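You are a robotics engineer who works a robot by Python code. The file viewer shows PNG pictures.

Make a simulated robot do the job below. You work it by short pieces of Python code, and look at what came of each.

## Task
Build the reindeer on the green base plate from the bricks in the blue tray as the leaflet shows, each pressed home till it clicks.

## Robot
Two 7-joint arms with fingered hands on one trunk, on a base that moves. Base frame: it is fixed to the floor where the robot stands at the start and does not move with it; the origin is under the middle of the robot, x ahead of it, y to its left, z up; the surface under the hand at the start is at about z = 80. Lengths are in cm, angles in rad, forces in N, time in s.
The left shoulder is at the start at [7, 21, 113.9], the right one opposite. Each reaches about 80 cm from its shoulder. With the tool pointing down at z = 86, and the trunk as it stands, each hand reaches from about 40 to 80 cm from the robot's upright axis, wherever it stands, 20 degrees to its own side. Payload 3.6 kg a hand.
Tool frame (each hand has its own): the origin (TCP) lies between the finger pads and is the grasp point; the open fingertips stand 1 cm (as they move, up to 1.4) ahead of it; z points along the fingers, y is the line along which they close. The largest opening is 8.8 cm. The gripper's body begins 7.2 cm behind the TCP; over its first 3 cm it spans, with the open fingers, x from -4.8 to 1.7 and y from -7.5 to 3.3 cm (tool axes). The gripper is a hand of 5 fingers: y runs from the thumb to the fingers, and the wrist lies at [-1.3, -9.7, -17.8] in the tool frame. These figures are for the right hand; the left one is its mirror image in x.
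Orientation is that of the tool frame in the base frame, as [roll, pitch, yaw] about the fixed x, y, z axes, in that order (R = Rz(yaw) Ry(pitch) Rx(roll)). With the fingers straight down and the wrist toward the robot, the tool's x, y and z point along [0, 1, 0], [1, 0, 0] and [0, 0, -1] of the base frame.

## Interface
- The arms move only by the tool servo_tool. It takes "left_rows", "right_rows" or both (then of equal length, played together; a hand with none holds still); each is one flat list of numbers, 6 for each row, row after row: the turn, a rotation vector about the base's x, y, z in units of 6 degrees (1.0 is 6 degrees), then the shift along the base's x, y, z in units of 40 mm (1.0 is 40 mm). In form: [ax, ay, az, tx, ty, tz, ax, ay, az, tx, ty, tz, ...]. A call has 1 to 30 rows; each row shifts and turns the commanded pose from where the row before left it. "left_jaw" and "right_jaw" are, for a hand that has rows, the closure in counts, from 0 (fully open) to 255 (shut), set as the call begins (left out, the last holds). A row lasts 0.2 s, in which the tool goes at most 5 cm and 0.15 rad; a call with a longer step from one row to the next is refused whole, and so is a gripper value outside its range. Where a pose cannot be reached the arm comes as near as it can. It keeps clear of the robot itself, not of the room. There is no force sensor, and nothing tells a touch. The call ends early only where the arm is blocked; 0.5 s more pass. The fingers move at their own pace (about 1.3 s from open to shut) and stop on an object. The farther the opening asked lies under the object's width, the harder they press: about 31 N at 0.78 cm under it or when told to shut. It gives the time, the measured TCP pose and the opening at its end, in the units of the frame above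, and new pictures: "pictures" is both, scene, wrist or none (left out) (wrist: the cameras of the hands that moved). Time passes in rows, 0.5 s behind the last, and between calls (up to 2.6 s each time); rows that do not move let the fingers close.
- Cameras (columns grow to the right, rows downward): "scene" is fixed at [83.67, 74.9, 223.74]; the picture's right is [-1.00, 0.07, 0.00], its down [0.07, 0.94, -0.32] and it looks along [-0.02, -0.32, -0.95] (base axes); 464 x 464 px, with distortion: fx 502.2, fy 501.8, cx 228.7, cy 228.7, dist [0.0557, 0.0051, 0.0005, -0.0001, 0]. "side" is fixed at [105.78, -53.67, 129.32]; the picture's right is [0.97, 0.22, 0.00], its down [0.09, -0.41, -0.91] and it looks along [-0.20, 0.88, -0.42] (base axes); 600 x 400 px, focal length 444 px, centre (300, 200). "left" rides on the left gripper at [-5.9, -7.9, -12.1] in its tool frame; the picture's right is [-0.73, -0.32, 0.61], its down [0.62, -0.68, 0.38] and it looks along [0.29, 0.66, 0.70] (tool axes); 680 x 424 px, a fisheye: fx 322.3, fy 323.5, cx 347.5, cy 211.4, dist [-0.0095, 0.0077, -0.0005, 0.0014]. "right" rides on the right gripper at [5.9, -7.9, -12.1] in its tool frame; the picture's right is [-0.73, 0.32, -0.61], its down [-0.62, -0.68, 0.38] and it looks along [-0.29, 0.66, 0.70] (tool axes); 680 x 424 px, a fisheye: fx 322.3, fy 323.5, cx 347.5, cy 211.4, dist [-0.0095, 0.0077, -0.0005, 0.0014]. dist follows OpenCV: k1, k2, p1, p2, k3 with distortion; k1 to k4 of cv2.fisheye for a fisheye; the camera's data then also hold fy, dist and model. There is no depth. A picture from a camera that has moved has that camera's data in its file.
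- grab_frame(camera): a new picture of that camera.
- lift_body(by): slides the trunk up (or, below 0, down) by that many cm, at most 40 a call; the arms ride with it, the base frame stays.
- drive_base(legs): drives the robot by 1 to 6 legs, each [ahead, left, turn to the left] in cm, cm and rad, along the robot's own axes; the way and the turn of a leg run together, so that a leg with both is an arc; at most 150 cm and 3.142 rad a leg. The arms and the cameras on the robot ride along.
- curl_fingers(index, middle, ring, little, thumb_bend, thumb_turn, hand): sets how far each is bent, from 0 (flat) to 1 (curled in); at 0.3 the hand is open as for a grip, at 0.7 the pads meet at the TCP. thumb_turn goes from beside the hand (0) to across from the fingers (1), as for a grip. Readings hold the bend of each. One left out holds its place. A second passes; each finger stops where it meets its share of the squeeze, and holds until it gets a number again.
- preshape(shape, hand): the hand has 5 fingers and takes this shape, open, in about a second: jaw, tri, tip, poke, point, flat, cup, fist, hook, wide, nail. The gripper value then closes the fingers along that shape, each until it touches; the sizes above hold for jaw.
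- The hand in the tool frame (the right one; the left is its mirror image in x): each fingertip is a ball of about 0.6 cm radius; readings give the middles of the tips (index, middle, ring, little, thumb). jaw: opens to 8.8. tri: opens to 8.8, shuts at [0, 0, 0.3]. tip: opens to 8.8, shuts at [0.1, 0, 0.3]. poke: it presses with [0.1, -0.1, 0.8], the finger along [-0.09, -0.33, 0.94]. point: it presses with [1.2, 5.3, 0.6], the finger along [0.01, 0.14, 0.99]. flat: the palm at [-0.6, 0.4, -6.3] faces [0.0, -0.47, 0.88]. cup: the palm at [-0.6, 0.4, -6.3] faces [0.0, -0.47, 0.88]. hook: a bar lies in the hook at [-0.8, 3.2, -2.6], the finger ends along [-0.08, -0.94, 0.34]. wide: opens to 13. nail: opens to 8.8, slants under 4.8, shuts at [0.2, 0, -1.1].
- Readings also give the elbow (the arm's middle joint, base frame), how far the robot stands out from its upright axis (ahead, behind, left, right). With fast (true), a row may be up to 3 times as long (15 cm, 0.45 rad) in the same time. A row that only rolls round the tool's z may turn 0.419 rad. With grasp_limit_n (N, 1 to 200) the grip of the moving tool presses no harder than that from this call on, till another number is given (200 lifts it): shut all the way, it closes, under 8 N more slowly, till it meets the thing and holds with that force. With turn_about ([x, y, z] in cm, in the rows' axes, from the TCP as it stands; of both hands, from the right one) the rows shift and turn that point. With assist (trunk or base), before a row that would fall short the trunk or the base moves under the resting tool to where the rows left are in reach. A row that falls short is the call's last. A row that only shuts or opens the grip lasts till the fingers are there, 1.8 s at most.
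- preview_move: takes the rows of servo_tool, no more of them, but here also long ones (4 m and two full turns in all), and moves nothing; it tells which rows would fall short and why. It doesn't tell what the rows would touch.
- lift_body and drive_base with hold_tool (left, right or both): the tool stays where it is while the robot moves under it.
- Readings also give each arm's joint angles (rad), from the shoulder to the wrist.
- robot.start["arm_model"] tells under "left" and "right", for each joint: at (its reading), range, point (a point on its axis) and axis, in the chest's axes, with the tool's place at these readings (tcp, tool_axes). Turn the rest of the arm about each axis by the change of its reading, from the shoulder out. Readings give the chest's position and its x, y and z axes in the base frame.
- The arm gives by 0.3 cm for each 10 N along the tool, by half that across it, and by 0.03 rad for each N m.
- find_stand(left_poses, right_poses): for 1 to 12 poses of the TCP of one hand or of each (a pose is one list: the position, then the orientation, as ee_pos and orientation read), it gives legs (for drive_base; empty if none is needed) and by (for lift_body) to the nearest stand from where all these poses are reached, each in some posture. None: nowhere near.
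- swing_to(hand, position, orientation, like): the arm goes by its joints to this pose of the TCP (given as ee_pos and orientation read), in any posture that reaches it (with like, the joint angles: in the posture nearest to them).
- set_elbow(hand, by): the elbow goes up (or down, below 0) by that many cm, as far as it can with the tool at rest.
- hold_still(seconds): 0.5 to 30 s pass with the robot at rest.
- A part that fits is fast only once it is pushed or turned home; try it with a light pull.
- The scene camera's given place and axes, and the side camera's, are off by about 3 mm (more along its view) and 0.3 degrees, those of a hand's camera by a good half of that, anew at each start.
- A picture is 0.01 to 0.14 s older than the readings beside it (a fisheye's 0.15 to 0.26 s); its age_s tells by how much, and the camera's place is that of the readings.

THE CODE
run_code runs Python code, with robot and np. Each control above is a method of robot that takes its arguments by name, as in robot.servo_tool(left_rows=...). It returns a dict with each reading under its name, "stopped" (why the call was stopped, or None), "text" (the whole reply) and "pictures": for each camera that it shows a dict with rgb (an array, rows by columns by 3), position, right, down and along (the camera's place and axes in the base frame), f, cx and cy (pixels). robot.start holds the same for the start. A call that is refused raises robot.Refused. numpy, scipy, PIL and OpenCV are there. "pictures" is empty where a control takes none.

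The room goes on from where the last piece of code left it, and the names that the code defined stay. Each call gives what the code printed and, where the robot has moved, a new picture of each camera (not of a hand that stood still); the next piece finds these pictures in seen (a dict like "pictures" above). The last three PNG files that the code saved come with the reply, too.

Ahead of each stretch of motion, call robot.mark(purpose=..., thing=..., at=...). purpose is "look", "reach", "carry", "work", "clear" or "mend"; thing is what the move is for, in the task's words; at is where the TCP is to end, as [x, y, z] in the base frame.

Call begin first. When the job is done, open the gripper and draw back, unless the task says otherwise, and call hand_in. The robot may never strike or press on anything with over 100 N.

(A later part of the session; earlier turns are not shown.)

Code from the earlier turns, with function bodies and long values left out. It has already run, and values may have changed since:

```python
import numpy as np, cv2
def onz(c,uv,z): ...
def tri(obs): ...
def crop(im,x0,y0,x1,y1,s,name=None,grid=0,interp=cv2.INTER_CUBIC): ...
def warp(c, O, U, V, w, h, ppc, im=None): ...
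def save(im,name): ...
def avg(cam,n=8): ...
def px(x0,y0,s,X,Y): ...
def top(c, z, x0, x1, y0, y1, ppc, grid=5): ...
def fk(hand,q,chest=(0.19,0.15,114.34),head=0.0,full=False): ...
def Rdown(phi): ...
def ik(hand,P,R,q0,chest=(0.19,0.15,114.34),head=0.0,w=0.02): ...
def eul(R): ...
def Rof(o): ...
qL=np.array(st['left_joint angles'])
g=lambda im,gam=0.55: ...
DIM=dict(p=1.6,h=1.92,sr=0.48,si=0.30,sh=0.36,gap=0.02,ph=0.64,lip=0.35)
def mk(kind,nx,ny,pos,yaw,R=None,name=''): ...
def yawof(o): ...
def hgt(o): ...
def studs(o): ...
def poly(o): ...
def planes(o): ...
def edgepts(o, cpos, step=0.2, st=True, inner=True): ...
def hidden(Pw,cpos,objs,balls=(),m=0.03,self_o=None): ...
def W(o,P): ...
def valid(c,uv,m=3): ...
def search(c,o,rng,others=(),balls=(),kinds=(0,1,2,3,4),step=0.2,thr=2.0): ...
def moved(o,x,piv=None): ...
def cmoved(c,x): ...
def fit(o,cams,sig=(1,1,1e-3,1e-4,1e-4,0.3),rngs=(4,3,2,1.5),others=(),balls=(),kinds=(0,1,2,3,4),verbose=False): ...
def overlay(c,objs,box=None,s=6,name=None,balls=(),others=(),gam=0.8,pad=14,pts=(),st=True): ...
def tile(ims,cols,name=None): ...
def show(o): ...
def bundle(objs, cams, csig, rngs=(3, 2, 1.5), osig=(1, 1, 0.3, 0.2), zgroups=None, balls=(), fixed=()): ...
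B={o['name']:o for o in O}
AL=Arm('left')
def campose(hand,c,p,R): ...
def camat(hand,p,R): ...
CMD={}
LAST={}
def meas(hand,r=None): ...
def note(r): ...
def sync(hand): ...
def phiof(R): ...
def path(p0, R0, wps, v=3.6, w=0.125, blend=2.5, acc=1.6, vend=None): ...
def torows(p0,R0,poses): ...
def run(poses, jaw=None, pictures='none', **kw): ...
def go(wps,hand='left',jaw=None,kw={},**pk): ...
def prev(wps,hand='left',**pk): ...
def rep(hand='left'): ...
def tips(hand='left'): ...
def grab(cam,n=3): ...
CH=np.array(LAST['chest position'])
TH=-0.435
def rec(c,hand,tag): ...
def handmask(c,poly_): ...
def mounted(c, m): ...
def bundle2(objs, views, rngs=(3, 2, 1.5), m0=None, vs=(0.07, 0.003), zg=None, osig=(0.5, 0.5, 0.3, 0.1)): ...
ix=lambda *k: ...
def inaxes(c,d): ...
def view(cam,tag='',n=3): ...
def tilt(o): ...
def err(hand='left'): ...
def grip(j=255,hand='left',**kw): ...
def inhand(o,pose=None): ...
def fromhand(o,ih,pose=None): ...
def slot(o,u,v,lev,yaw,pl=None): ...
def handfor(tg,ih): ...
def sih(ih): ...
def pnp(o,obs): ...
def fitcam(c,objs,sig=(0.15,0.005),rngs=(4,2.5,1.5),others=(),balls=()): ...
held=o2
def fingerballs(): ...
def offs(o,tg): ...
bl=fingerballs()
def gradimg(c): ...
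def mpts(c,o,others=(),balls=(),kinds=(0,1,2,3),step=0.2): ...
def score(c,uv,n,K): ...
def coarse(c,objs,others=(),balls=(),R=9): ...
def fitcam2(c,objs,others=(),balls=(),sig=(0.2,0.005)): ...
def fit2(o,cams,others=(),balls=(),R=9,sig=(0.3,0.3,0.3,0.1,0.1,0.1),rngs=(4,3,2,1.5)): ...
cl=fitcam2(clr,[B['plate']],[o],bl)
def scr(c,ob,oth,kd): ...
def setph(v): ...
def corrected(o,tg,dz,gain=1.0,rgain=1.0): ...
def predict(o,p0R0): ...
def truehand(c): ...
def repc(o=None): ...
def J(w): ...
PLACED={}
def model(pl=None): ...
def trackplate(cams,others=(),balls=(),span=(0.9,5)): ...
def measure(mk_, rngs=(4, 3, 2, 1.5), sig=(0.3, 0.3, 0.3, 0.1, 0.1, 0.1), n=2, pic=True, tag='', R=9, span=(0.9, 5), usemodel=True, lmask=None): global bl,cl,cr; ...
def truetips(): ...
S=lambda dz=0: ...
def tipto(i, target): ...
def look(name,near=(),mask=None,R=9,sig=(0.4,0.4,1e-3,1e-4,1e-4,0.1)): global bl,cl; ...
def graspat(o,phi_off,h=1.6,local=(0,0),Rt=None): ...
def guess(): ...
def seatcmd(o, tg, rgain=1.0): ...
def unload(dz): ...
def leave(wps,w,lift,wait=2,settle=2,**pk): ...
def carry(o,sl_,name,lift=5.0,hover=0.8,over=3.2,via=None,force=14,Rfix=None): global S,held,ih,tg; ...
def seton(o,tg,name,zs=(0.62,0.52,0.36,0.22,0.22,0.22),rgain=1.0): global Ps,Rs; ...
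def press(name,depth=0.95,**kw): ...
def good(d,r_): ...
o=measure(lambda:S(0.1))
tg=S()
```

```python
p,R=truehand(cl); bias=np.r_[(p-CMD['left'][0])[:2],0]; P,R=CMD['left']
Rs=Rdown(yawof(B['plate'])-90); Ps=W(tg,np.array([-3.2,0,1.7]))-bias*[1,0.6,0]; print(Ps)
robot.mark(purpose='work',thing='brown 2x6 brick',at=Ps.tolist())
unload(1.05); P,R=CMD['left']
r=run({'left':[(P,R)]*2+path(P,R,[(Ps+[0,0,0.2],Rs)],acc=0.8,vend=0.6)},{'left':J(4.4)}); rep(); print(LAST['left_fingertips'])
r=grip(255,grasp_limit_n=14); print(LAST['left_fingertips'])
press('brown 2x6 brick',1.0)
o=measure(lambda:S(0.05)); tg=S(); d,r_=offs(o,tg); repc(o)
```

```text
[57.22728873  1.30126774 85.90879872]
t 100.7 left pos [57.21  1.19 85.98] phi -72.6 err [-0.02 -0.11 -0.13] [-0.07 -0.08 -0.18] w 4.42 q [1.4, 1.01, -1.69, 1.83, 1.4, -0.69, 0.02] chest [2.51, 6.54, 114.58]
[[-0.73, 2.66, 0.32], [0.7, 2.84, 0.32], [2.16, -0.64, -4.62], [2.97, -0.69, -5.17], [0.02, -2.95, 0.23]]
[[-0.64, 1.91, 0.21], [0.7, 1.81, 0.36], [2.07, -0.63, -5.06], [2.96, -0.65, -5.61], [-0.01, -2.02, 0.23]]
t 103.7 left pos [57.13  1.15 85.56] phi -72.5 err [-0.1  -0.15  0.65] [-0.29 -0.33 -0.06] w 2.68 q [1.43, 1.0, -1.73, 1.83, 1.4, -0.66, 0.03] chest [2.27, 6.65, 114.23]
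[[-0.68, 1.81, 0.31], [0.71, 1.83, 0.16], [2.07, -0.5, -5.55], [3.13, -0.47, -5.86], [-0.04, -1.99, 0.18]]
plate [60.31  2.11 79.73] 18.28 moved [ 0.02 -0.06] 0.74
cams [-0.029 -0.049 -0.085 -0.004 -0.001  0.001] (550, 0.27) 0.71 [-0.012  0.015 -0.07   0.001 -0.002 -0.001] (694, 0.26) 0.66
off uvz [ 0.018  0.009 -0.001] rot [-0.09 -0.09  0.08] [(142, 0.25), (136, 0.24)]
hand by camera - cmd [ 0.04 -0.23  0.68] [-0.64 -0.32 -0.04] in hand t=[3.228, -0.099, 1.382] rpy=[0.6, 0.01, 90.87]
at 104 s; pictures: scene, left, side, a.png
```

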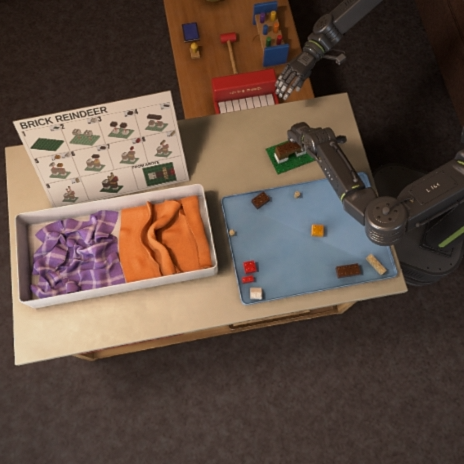

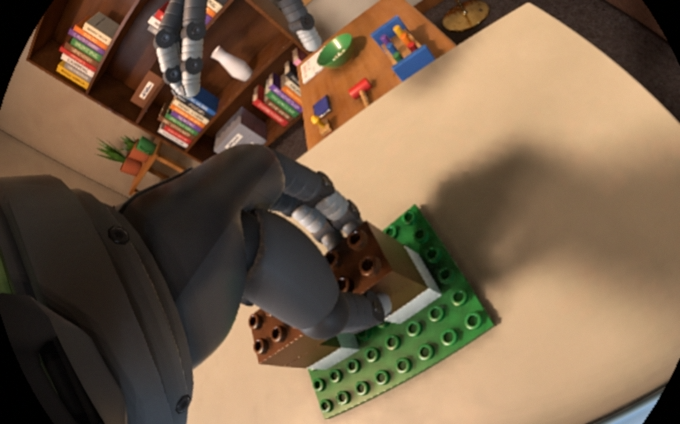

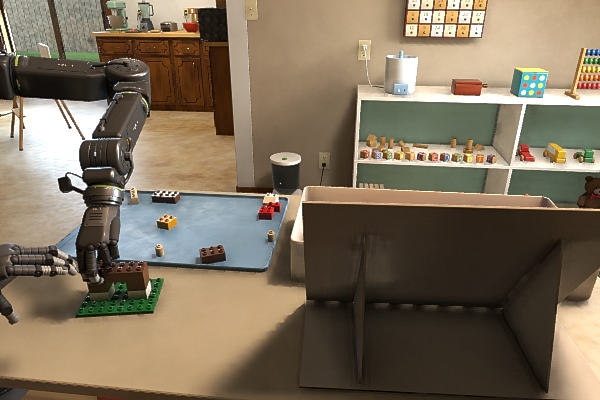

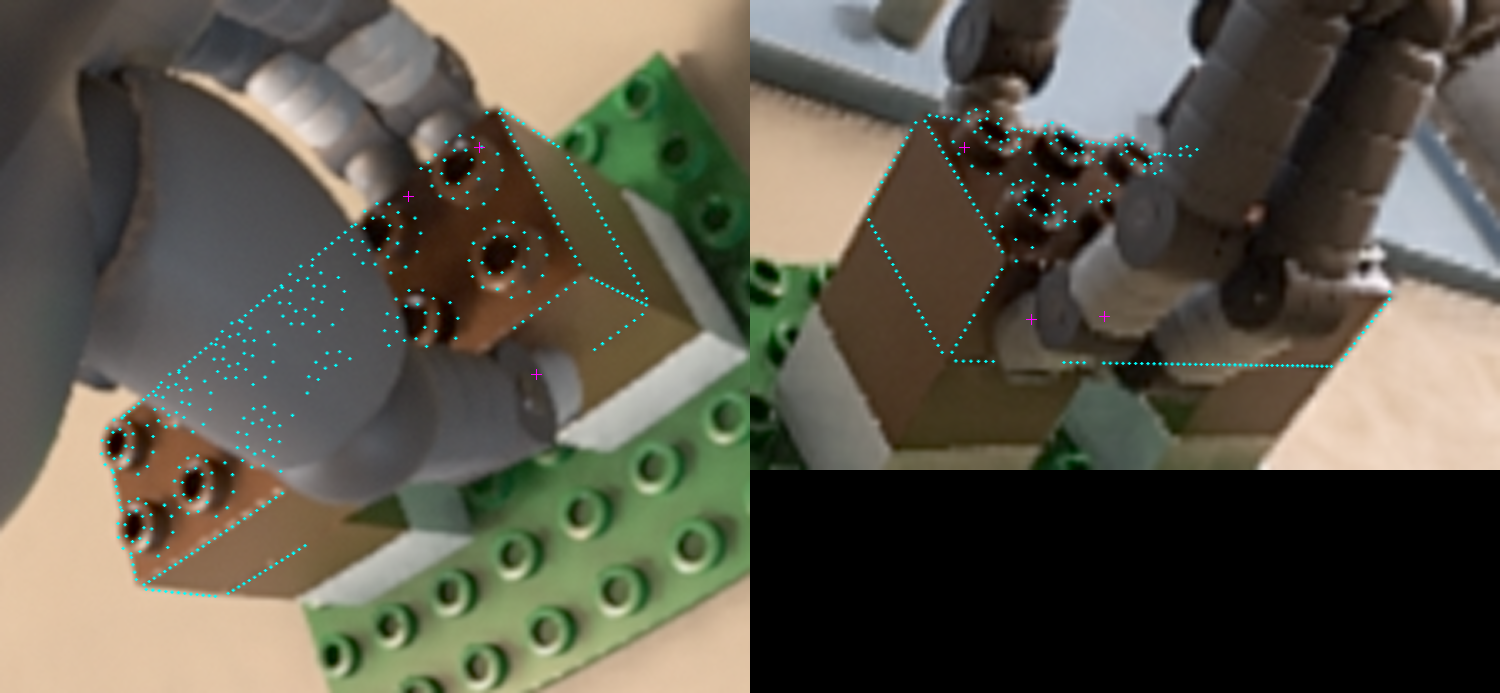

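```python
PLACED['b6']=(held,0,0,2,0)
o=B['or']; Pg=np.r_[o['t'][:2]+[0.15,-0.15],81.68]; P,R=CMD['left']
for off in (-90,0):
    Rg=Rdown(yawof(o)+off); print(off,prev([(P+[0,0,4.5],R),(Pg+[0,0,6],Rg),(Pg,Rg)])); print(AL.best(Pg,Rg,CH,TH,qL))
```

```text
-90 every row is in reach
left fingertips at the last pose, as now bent (base frame): [[54.0, 26.7, 81.4], [55.4, 26.5, 81.5], [57.1, 28.5, 87.2], [58.1, 28.4, 87.6], [55.3, 30.5, 81.5]]
(np.float64(0.40298026405729237), array([  1.68066762,   1.51218578,  -2.16264974,   1.61464118,   2.30201558,  -0.96785759,  -1.58834454,  34.14960579,  48.59267272, 112.93842112]), np.float64(14.520779201662315))
0 every row is in reach
left fingertips at the last pose, as now bent (base frame): [[56.6, 27.4, 81.4], [56.8, 28.8, 81.5], [54.8, 30.5, 87.2], [54.9, 31.5, 87.6], [52.9, 28.7, 81.5]]
(np.float64(0.3376821768225744), array([  1.69235303,   1.7139913 ,  -2.21952977,   2.17558782,   0.57787364,  -0.79563887,   1.20059123,  28.6038733 ,  51.40392178, 112.07737063]), np.float64(27.131746728705217))
at 104 s; pictures: scene, side
```

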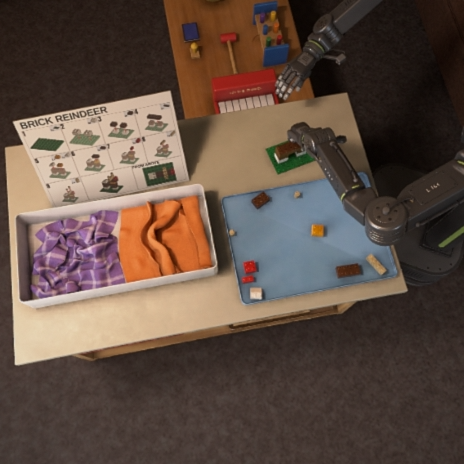

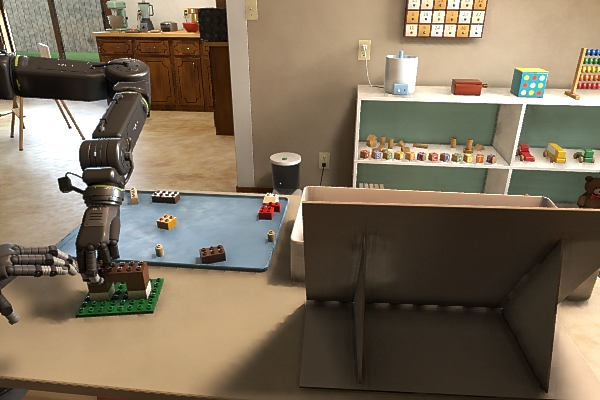

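```python
Rg=Rdown(yawof(o)-90)
robot.mark(purpose='clear',thing='brown 2x6 brick',at=(CMD['left'][0]+[0,0,5]).tolist())
unload(0.75)
robot.mark(purpose='reach',thing='orange 2x2 brick',at=Pg.tolist())
leave([(Pg+[0,0,5.5],Rg),(Pg,Rg)],4.8,4.7)
o=look('or',sig=(0.4,0.4,0.15,1e-4,1e-4,0.1)); print(sih(inhand(o,truehand(cl))))
```

```text
t 109.9 left pos [54.69 28.23 81.64] phi -98.9 err [-0.33 -0.24 -0.04] [ 0.08 -0.07  0.1 ] w 4.74 q [1.19, 1.53, -1.65, 1.64, 2.25, -0.97, -1.56] chest [2.35, 6.6, 114.24]
[[-0.71, 3.0, 0.3], [0.7, 2.97, 0.26], [2.15, -0.62, -4.61], [3.04, -0.65, -5.18], [-0.03, -3.11, 0.28]]
or t=[55.064, 28.311, 80.014] rpy=[-0.0, 0.0, -9.46] [(97, 0.2)] was [54.87 28.62 79.94] -9.0
in hand t=[0.181, 0.069, 1.499] rpy=[-0.02, 0.05, 89.53]
at 110 s; pictures: scene, left, side, a.png
```

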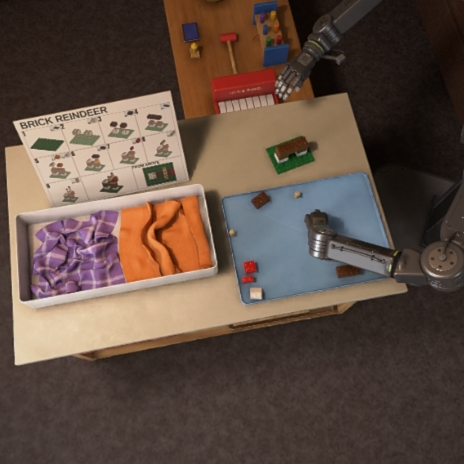

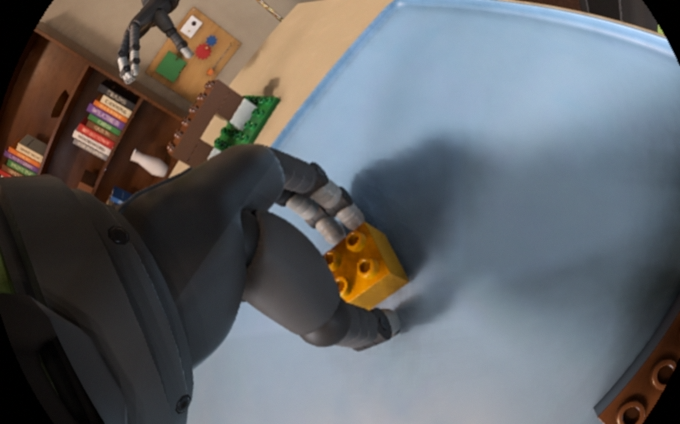

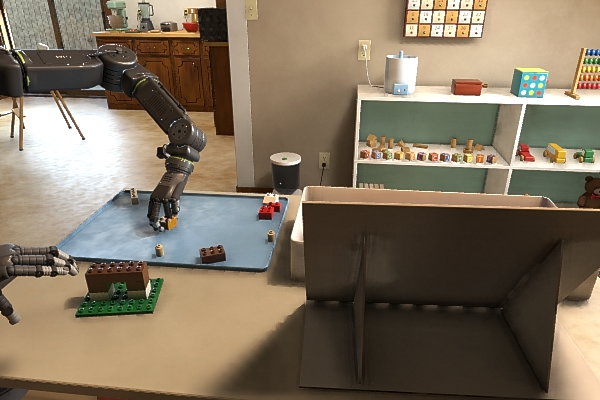

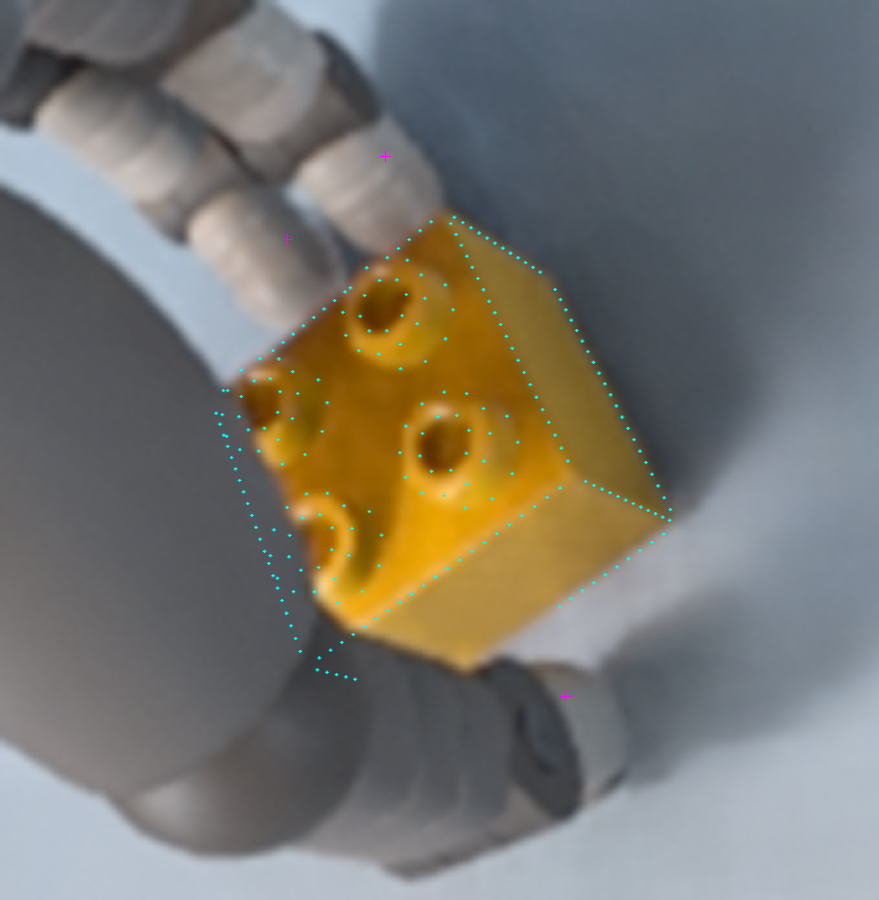

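```python
def closeon(name,phi_off,h=1.62,local=(0,0),force=7.5,rows=5,Rt=None,sig=(0.4,0.4,0.1,0.02,0.02,0.1),near=()):
    Pg,Rg=graspat(B[name],phi_off,h,local,Rt)
    run({'left':[(Pg,Rg)]*rows},{'left':255},grasp_limit_n=force); rep(); print(LAST['left_fingertips'])
    o=look(name,near=near,sig=sig); print(sih(inhand(o,truehand(cl)))); return o
B['or']=o; o=closeon('or',-90)
BIAS=np.array([-0.1,-0.12,0.0])
carry(o,(3.2,0,3,0),'orange 2x2 brick',lift=8.5,over=2.8)
o=measure(guess); tg=S(); offs(o,tg); repc(o)
```

```text
t 111.4 left pos [54.92 28.26 81.73] phi -99.5 err [-0.27 -0.11 -0.07] [-0.03  0.01 -0.05] w 2.84 q [1.19, 1.53, -1.65, 1.63, 2.25, -0.98, -1.56] chest [2.36, 6.6, 114.24]
[[-0.67, 1.93, 0.32], [0.72, 1.84, 0.34], [2.15, -0.57, -4.85], [3.1, -0.71, -5.3], [-0.07, -2.1, 0.11]]
or t=[55.122, 28.258, 79.998] rpy=[-0.52, 0.37, -9.28] [(83, 0.2)] was [55.06 28.31 80.01] -9.5
in hand t=[0.05, 0.063, 1.702] rpy=[-0.43, 0.35, 90.18]
t 115.0 left pos [63.3   3.07 88.73] phi -71.9 err [-0.08 -0.19  0.1 ] [ 0.14 -0.    0.01] w 2.62 q [1.48, 0.98, -1.68, 1.61, 1.66, -0.76, -0.26] chest [2.55, 6.69, 114.3]
[[-0.69, 1.82, 0.34], [0.7, 1.82, 0.25], [2.12, -0.41, -5.56], [3.08, -0.51, -6.03], [-0.07, -2.1, 0.11]]
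plate [60.07  2.13 79.73] 18.2 moved [-0.25  0.02] -0.08
cams [-0.204 -0.043  0.065 -0.004  0.     0.006] (743, 0.3) 0.68 [ 0.047  0.051 -0.15   0.002 -0.    -0.   ] (912, 0.26) 0.6
off uvz [0.115 0.014 0.816] rot [0.75 0.25 1.3 ] [(86, 0.21), (102, 0.21)]
hand by camera - cmd [-0.19 -0.16 -0.05] [-0.22  0.02  0.25] in hand t=[0.041, -0.057, 1.638] rpy=[0.53, 0.51, 91.15]
at 115 s; pictures: scene, left, side, a.png
```

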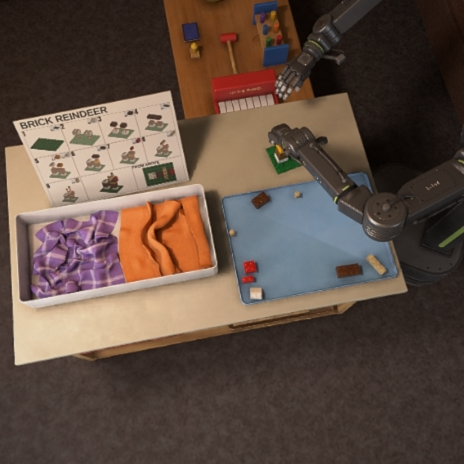

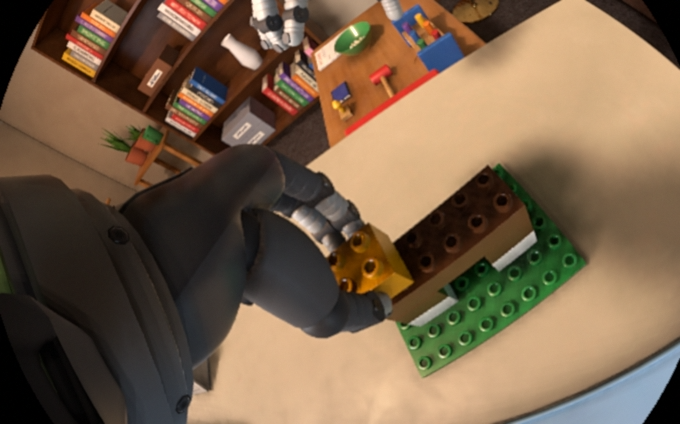

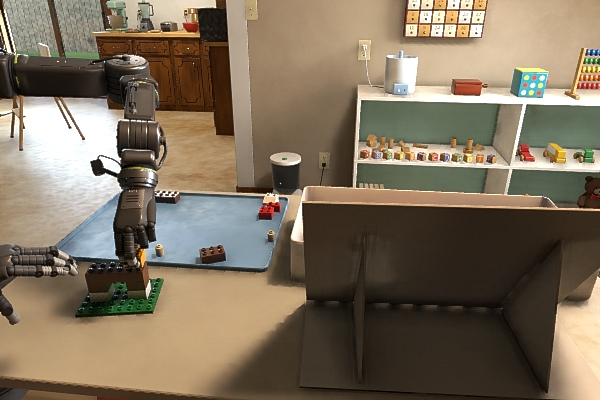

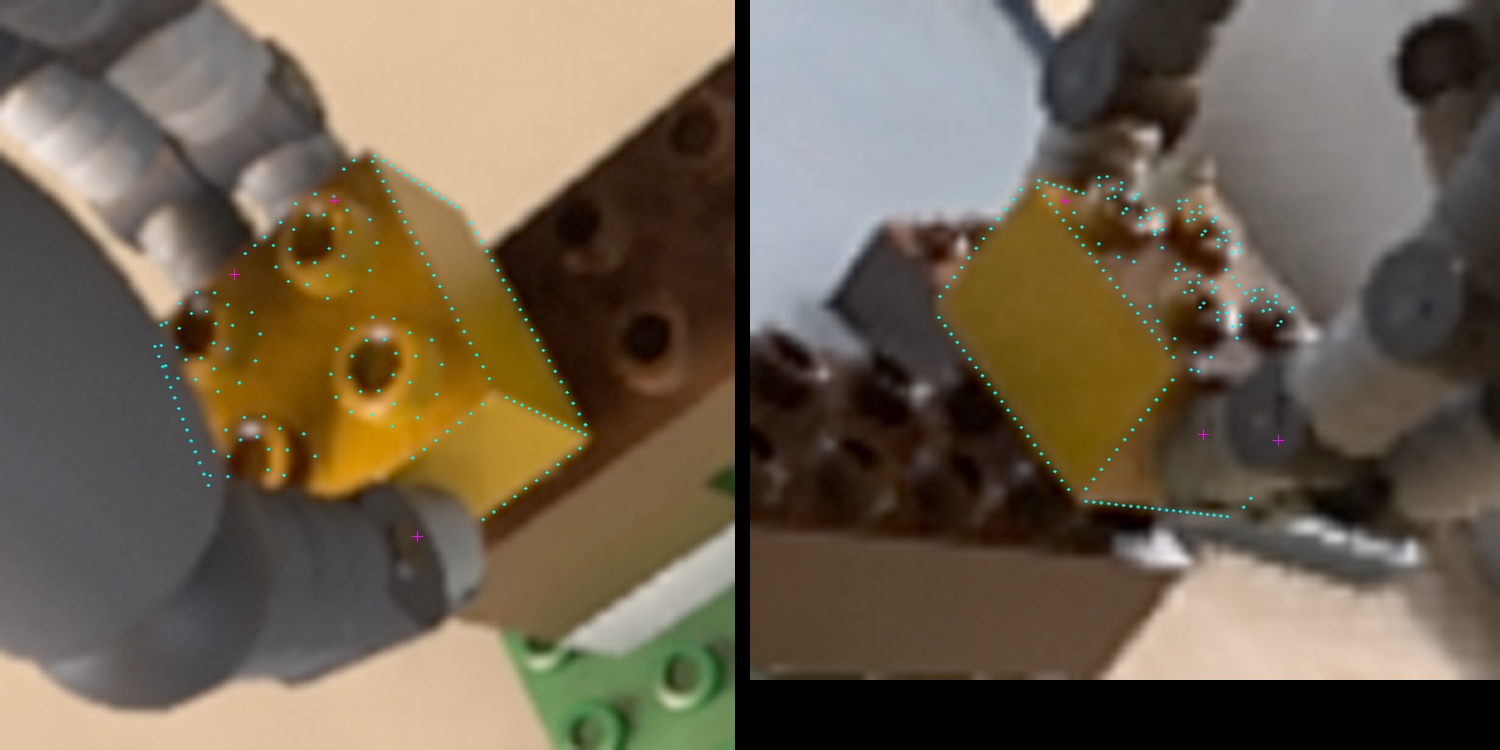

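```python
seton(o,tg,'orange 2x2 brick',rgain=0.8)
o=measure(lambda:S(0.35)); tg=S(); d,r_=offs(o,tg); repc(o)
if good(d,r_):
    press('orange 2x2 brick',1.0)
    o=measure(lambda:S(0.05)); tg=S(); d,r_=offs(o,tg); repc(o)
```

```text
t 116.3 left pos [63.23  3.07 88.08] phi -72.8 err [-0.03 -0.16  0.09] [ 0.05 -0.05  0.18] w 2.62 q [1.46, 0.99, -1.68, 1.61, 1.66, -0.74, -0.29] chest [2.52, 6.69, 114.3]
plate [60.06  2.13 79.73] 18.15 moved [-0. -0.] -0.04
cams [-0.223  0.001  0.051 -0.004 -0.002  0.002] (749, 0.37) 0.69 [ 0.037  0.058 -0.143  0.002 -0.    -0.001] (896, 0.26) 0.62
off uvz [0.005 0.014 0.337] rot [0.1  0.44 0.37] [(90, 0.21), (105, 0.21)]
hand by camera - cmd [-0.2  -0.14  0.1 ] [-0.24 -0.03  0.28] in hand t=[0.038, -0.053, 1.618] rpy=[0.52, 0.94, 91.18]
t 117.6 left pos [63.19  3.01 87.57] phi -72.6 err [-0.07 -0.22  0.8 ] [-0.15 -0.18  0.3 ] w 2.63 q [1.44, 0.98, -1.68, 1.6, 1.66, -0.72, -0.29] chest [2.35, 6.7, 114.32]
[[-0.67, 1.73, 0.29], [0.69, 1.68, 0.36], [2.12, -0.41, -5.56], [3.08, -0.51, -6.03], [0.16, -2.11, 0.2]]
plate [60.3   2.08 79.73] 18.1 moved [ 0.23 -0.05] -0.05
cams [-0.15  -0.064  0.085 -0.004 -0.002  0.003] (699, 0.31) 0.69 [-0.019  0.004 -0.114  0.002 -0.002 -0.001] (917, 0.27) 0.61
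off uvz [ 0.007  0.027 -0.007] rot [0.37 0.76 0.46] [(79, 0.2), (77, 0.34)]
hand by camera - cmd [ 0.02 -0.24  0.77] [-0.33 -0.26  0.31] in hand t=[0.069, -0.106, 1.417] rpy=[0.95, 1.45, 91.2]
at 118 s; pictures: scene, left, side, a.png
```

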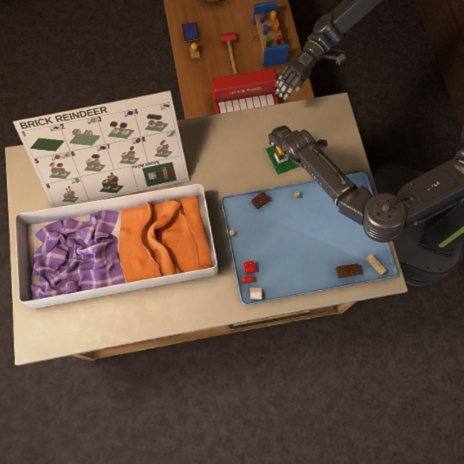

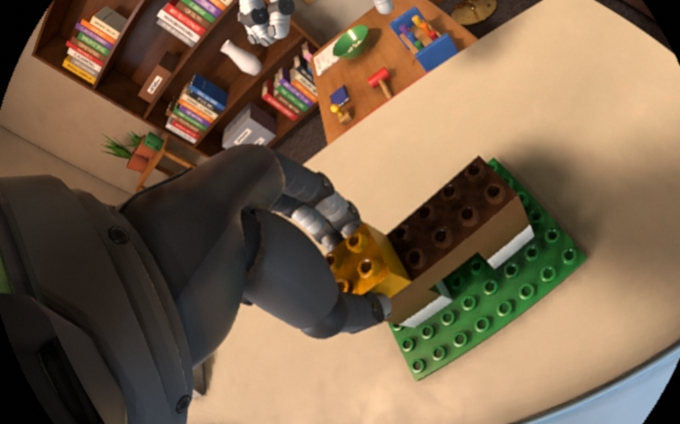

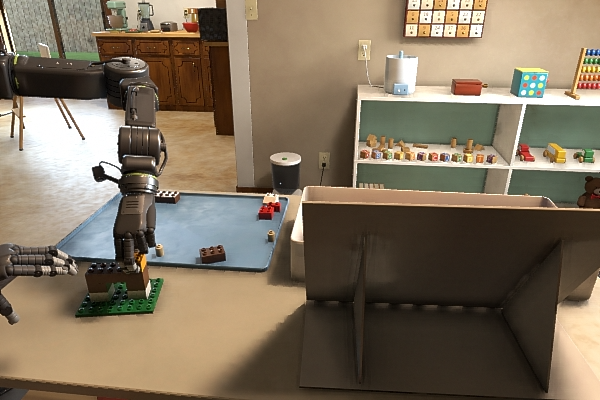

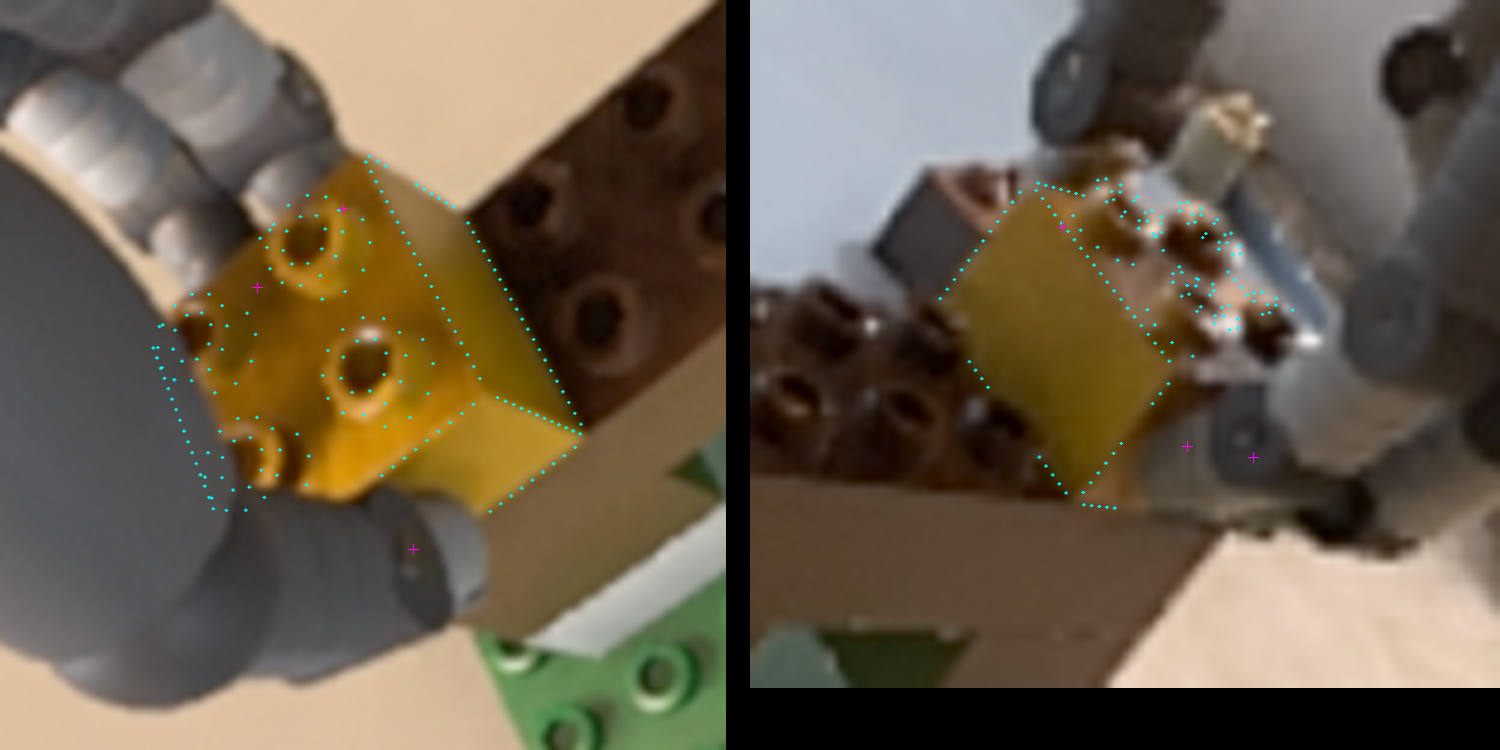

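```python
PLACED['or']=(held,3.2,0,3,0)
o=B['sl']; Rg=Rdown(yawof(o)-90); Pg=np.r_[W(o,np.array([0.3,0,0]))[:2]+[0.05,-0.05],81.5]
robot.mark(purpose='clear',thing='orange 2x2 brick',at=(CMD['left'][0]+[0,0,5]).tolist())
unload(0.85)
robot.mark(purpose='reach',thing='white slope brick',at=Pg.tolist())
leave([(Pg+[0,0,5.5],Rg),(Pg+[0,0,1.9],Rg)],4.8,4.7)
o=look('sl',near=('red',),sig=(0.4,0.4,0.15,1e-4,1e-4,0.1)); print(sih(inhand(o,truehand(cl))))
```

```text
t 124.2 left pos [74.82 46.51 83.32] phi -5.0 err [-0.18  0.09 -0.08] [-0.12 -0.02  0.06] w 4.74 q [1.26, 1.36, -1.69, 0.96, 1.87, -0.55, -0.16] chest [2.48, 6.67, 114.66]
[[-0.68, 3.01, 0.32], [0.73, 2.98, 0.27], [2.18, -0.63, -4.58], [3.13, -0.73, -5.19], [0.01, -3.14, 0.21]]
sl t=[74.736, 46.148, 80.055] rpy=[0.0, -0.0, 85.62] [(122, 0.32)] was [74.93 46.17 79.94] 84.9
in hand t=[-0.401, -0.002, 3.199] rpy=[0.03, -0.11, 90.78]
at 124 s; pictures: scene, left, side, a.png
```

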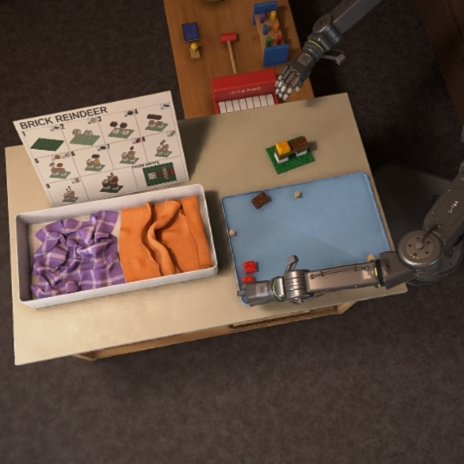

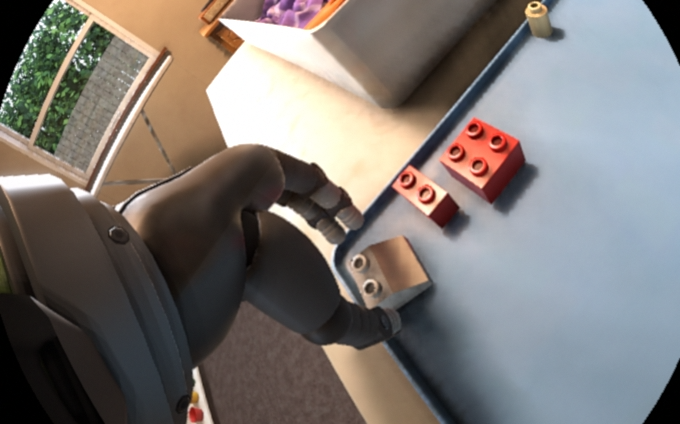

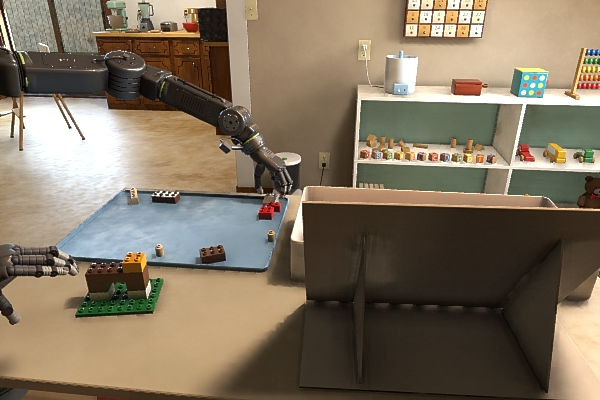

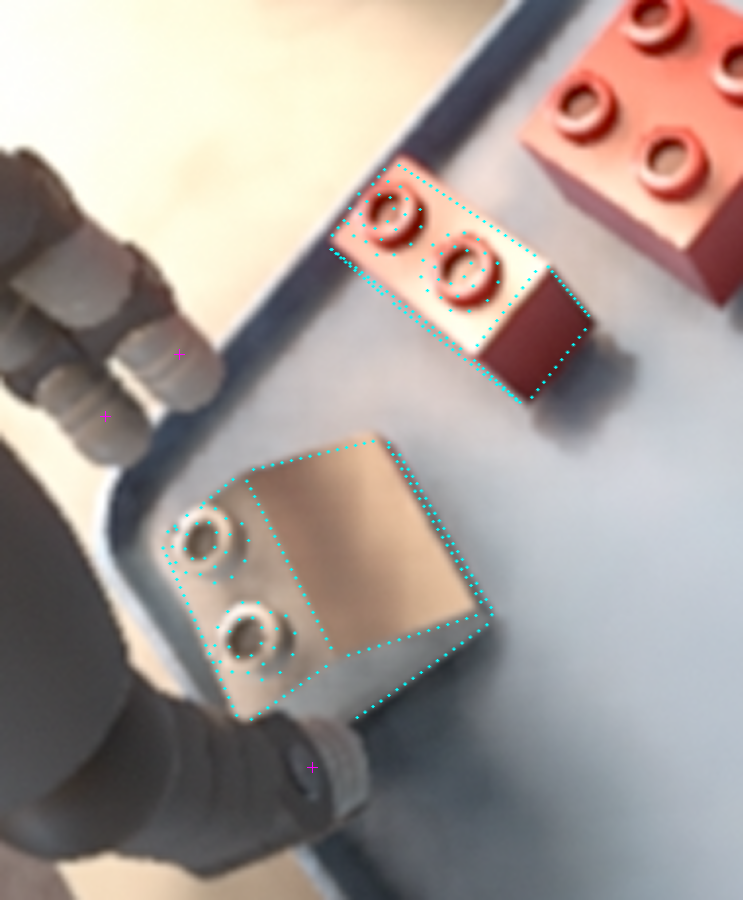

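```python
for lip in (0.35,0.45,0.5,0.55,0.62,0.7):
    DIM['lip']=lip; x=fit(o,[cl],sig=(0.4,0.4,0.15,1e-4,1e-4,0.1),rngs=(2,1.5),balls=bl); m=mpts(cl,x,(),bl,(0,3)); print(lip,show(x),round(float(score(cl,m[1][None],m[2],m[3])[0]),3))
for k in ('red','red4','r2'):
    x=fit2(B[k],[cl],[B[j] for j in ('red','red4') if j!=k],bl,5,(0.3,0.3,0.1,1e-4,1e-4,0.05 if k!='r2' else 1e-4)); print(show(x),B[k]['t'].round(2))
    if k!='r2': B[k]=x
print(truehand(cl)[0]-CMD['left'][0])
crop(cl,515,0,565,50,14,'b.png')
```

```text
0.35 sl t=[74.712, 46.135, 80.098] rpy=[0.0, -0.0, 85.79] [(122, 0.32)] 0.657
0.45 sl t=[74.721, 46.143, 80.083] rpy=[0.0, -0.0, 85.65] [(124, 0.32)] 0.692
0.5 sl t=[74.724, 46.146, 80.076] rpy=[0.0, -0.0, 85.56] [(124, 0.31)] 0.703
0.55 sl t=[74.725, 46.146, 80.074] rpy=[0.0, -0.0, 85.53] [(123, 0.27)] 0.708
0.62 sl t=[74.72, 46.143, 80.072] rpy=[0.0, -0.0, 85.42] [(125, 0.17)] 0.707
0.7 sl t=[74.712, 46.138, 80.075] rpy=[0.0, -0.0, 85.23] [(123, 0.15)] 0.701
red t=[76.913, 42.036, 79.892] rpy=[-0.0, -0.0, 7.71] [(106, 0.32)] [76.96 42.13 79.94]
red4 t=[75.956, 38.365, 79.955] rpy=[-0.0, -0.0, 7.39] [(143, 0.13)] [76.09 38.52 79.94]
r2 t=[80.461, 27.441, 79.964] rpy=[-0.0, -0.0, -0.53] [(53, 0.3)] [80.56 27.66 79.94]
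[-0.23171662  0.13035818 -0.14725742]
at 124 s; pictures: b.png
```

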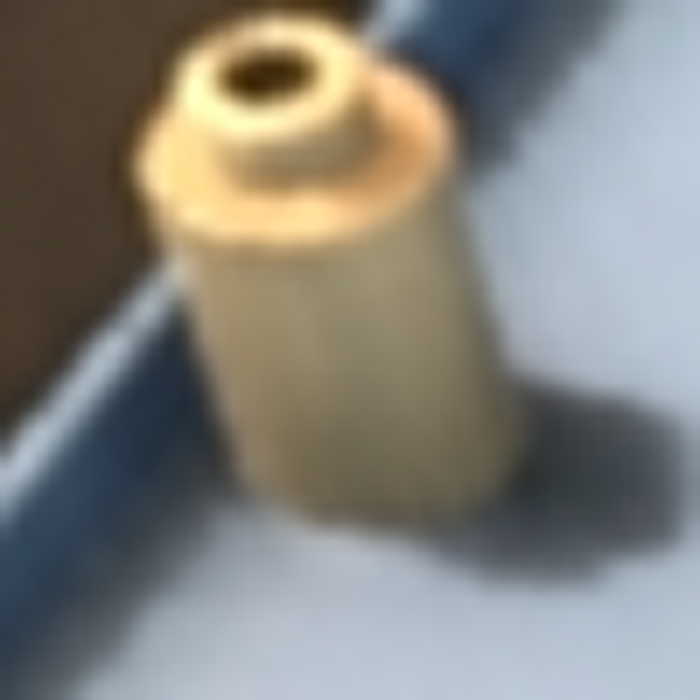

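```python
DIM['lip']=0.64; o=fit(o,[cl],sig=(0.4,0.4,0.15,1e-4,1e-4,0.1),rngs=(2,1.5),balls=bl); B['sl']=o
Pg,Rg=graspat(o,-90,h=1.4,local=(0.25,0)); P,R=CMD['left']
r=run({'left':path(P,R,[(Pg,Rg)],v=0.8,acc=0.6,vend=0.4)}); rep()
r=grip(255,grasp_limit_n=7.5); print(LAST['left_fingertips'])
o=look('sl',sig=(0.4,0.4,0.1,0.02,0.02,0.1)); print(sih(inhand(o,truehand(cl))))
ih=inhand(o,truehand(cl)); assert abs(ih[0][0]+0.25)<0.3
carry(o,(-3.2,0,3,0),'white slope brick',lift=9.0,over=3.6,force=12)
o=measure(guess); tg=S(); offs(o,tg); repc(o)
```

```text
t 125.3 left pos [75.06 46.26 81.57] phi -4.6 err [ 0.09 -0.   -0.05] [-0.16  0.1   0.04] w 4.74 q [1.21, 1.32, -1.68, 0.92, 1.91, -0.51, -0.17] chest [2.49, 6.66, 114.66]
[[-0.72, 1.89, 0.29], [0.65, 1.86, 0.26], [2.13, -0.63, -4.75], [3.14, -0.71, -5.31], [-0.02, -2.17, 0.18]]
sl t=[74.952, 46.206, 79.991] rpy=[0.14, -0.74, 86.03] [(77, 0.17)] was [74.72 46.14 80.07] 85.4
in hand t=[-0.082, -0.101, 1.337] rpy=[0.0, -0.87, 90.69]
t 131.7 left pos [57.28  0.96 88.25] phi -72.3 err [-0.2  -0.18 -0.01] [-0.13  0.2   0.3 ] w 2.5 q [1.49, 1.02, -1.72, 1.84, 1.48, -0.72, 0.01] chest [2.64, 6.52, 114.16]
[[-0.69, 1.76, 0.26], [0.81, 1.86, 0.28], [2.06, -0.37, -5.5], [3.06, -0.53, -5.95], [-0.01, -2.09, 0.24]]
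plate [60.22  2.16 79.73] 18.03 moved [-0.08  0.08] -0.07
cams [-0.196  0.027  0.029 -0.003 -0.003  0.003] (746, 0.31) 0.68 [-0.005  0.054 -0.131  0.001 -0.002 -0.001] (875, 0.28) 0.62
off uvz [-0.021 -0.14   0.842] rot [0.16 2.05 0.77] [(76, 0.32), (80, 0.25)]
hand by camera - cmd [-0.16 -0.09  0.03] [-0.33 -0.    0.4 ] in hand t=[-0.097, -0.03, 1.33] rpy=[0.48, 1.07, 91.01]
at 132 s; pictures: scene, left, side, a.png
```

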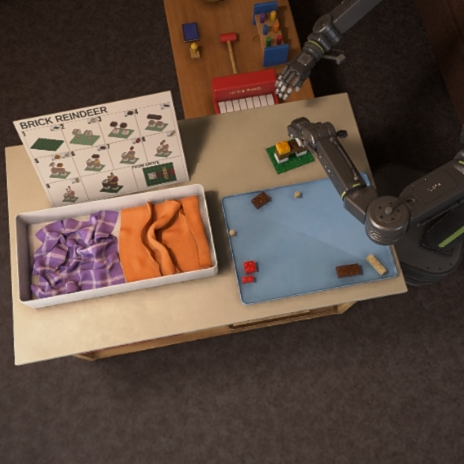

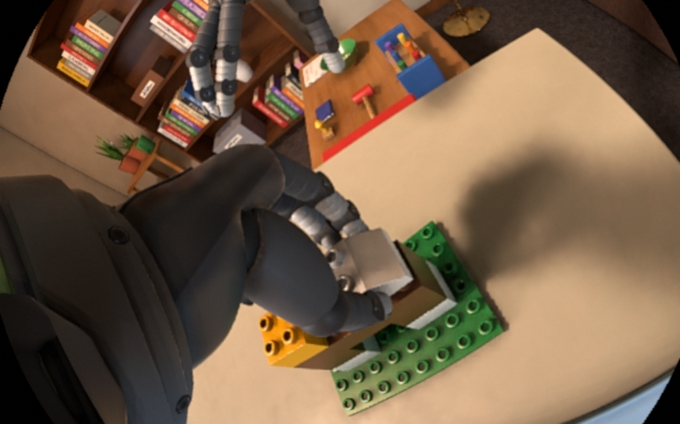

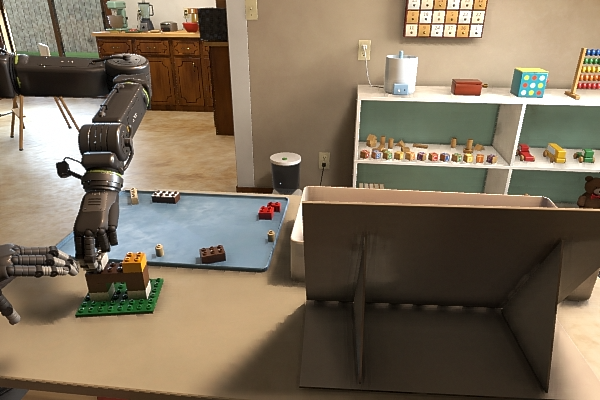

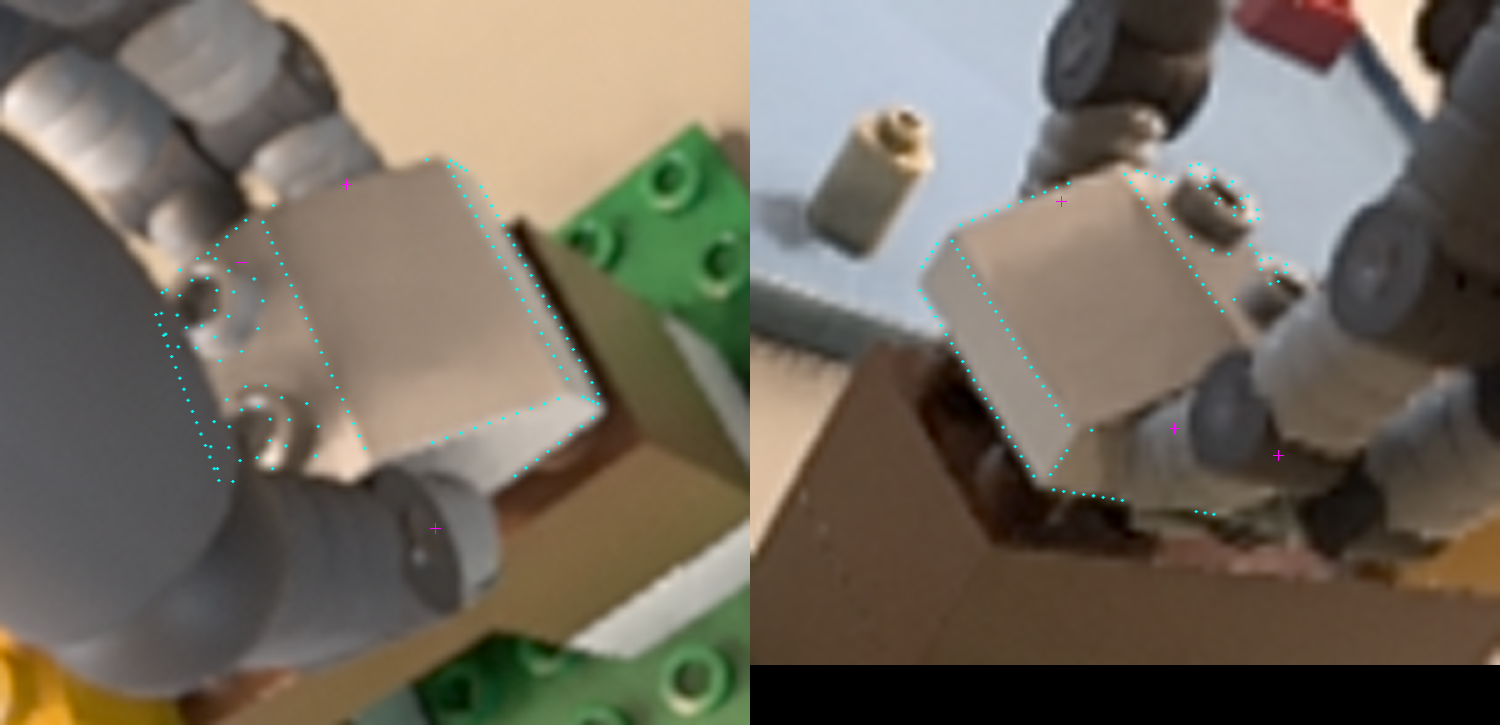

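```python
seton(o,tg,'white slope brick',rgain=0.8)
o=measure(lambda:S(0.35)); tg=S(); d,r_=offs(o,tg); repc(o)
if good(d,r_):
    press('white slope brick',1.0,jaw={'left':255},grasp_limit_n=14)
    o=measure(lambda:S(0.05)); tg=S(); d,r_=offs(o,tg); repc(o)
```

```text
t 133.0 left pos [57.34  1.13 87.72] phi -73.3 err [-0.08 -0.14  0.04] [-0.19  0.16 -0.06] w 2.49 q [1.48, 1.02, -1.73, 1.85, 1.44, -0.71, 0.01] chest [2.59, 6.52, 114.17]
plate [60.24  2.14 79.73] 18.02 moved [ 0.02 -0.02] -0.01
cams [-0.154  0.051  0.02  -0.005  0.     0.001] (745, 0.29) 0.68 [-0.006  0.062 -0.149  0.001 -0.002 -0.001] (848, 0.29) 0.62
off uvz [-0.003  0.01   0.317] rot [0.13 1.47 0.16] [(79, 0.22), (84, 0.21)]
hand by camera - cmd [-0.15 -0.1   0.1 ] [-0.5   0.22 -0.05] in hand t=[-0.093, -0.02, 1.334] rpy=[0.67, 1.87, 91.45]
t 134.6 left pos [57.36  1.03 86.97] phi -73.2 err [-0.06 -0.24  0.51] [-0.11  0.07 -0.  ] w 2.67 q [1.46, 1.01, -1.73, 1.84, 1.42, -0.7, 0.02] chest [2.42, 6.61, 114.25]
[[-0.7, 1.67, 0.32], [0.8, 1.71, 0.19], [2.04, -0.3, -5.46], [3.06, -0.53, -5.95], [-0.01, -2.09, 0.24]]
plate [60.16  2.09 79.73] 18.07 moved [-0.08 -0.04] 0.06
cams [-0.232 -0.03   0.123 -0.006 -0.002  0.004] (717, 0.27) 0.66 [ 0.025  0.09  -0.135  0.    -0.001 -0.001] (819, 0.29) 0.63
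off uvz [-0.012 -0.004  0.001] rot [-0.1   0.6   0.05] [(76, 0.22), (84, 0.15)]
hand by camera - cmd [-0.24 -0.22  0.68] [-0.45 -0.1   0.11] in hand t=[-0.079, -0.072, 1.01] rpy=[0.48, 1.32, 91.22]
at 135 s; pictures: scene, left, side, a.png
```

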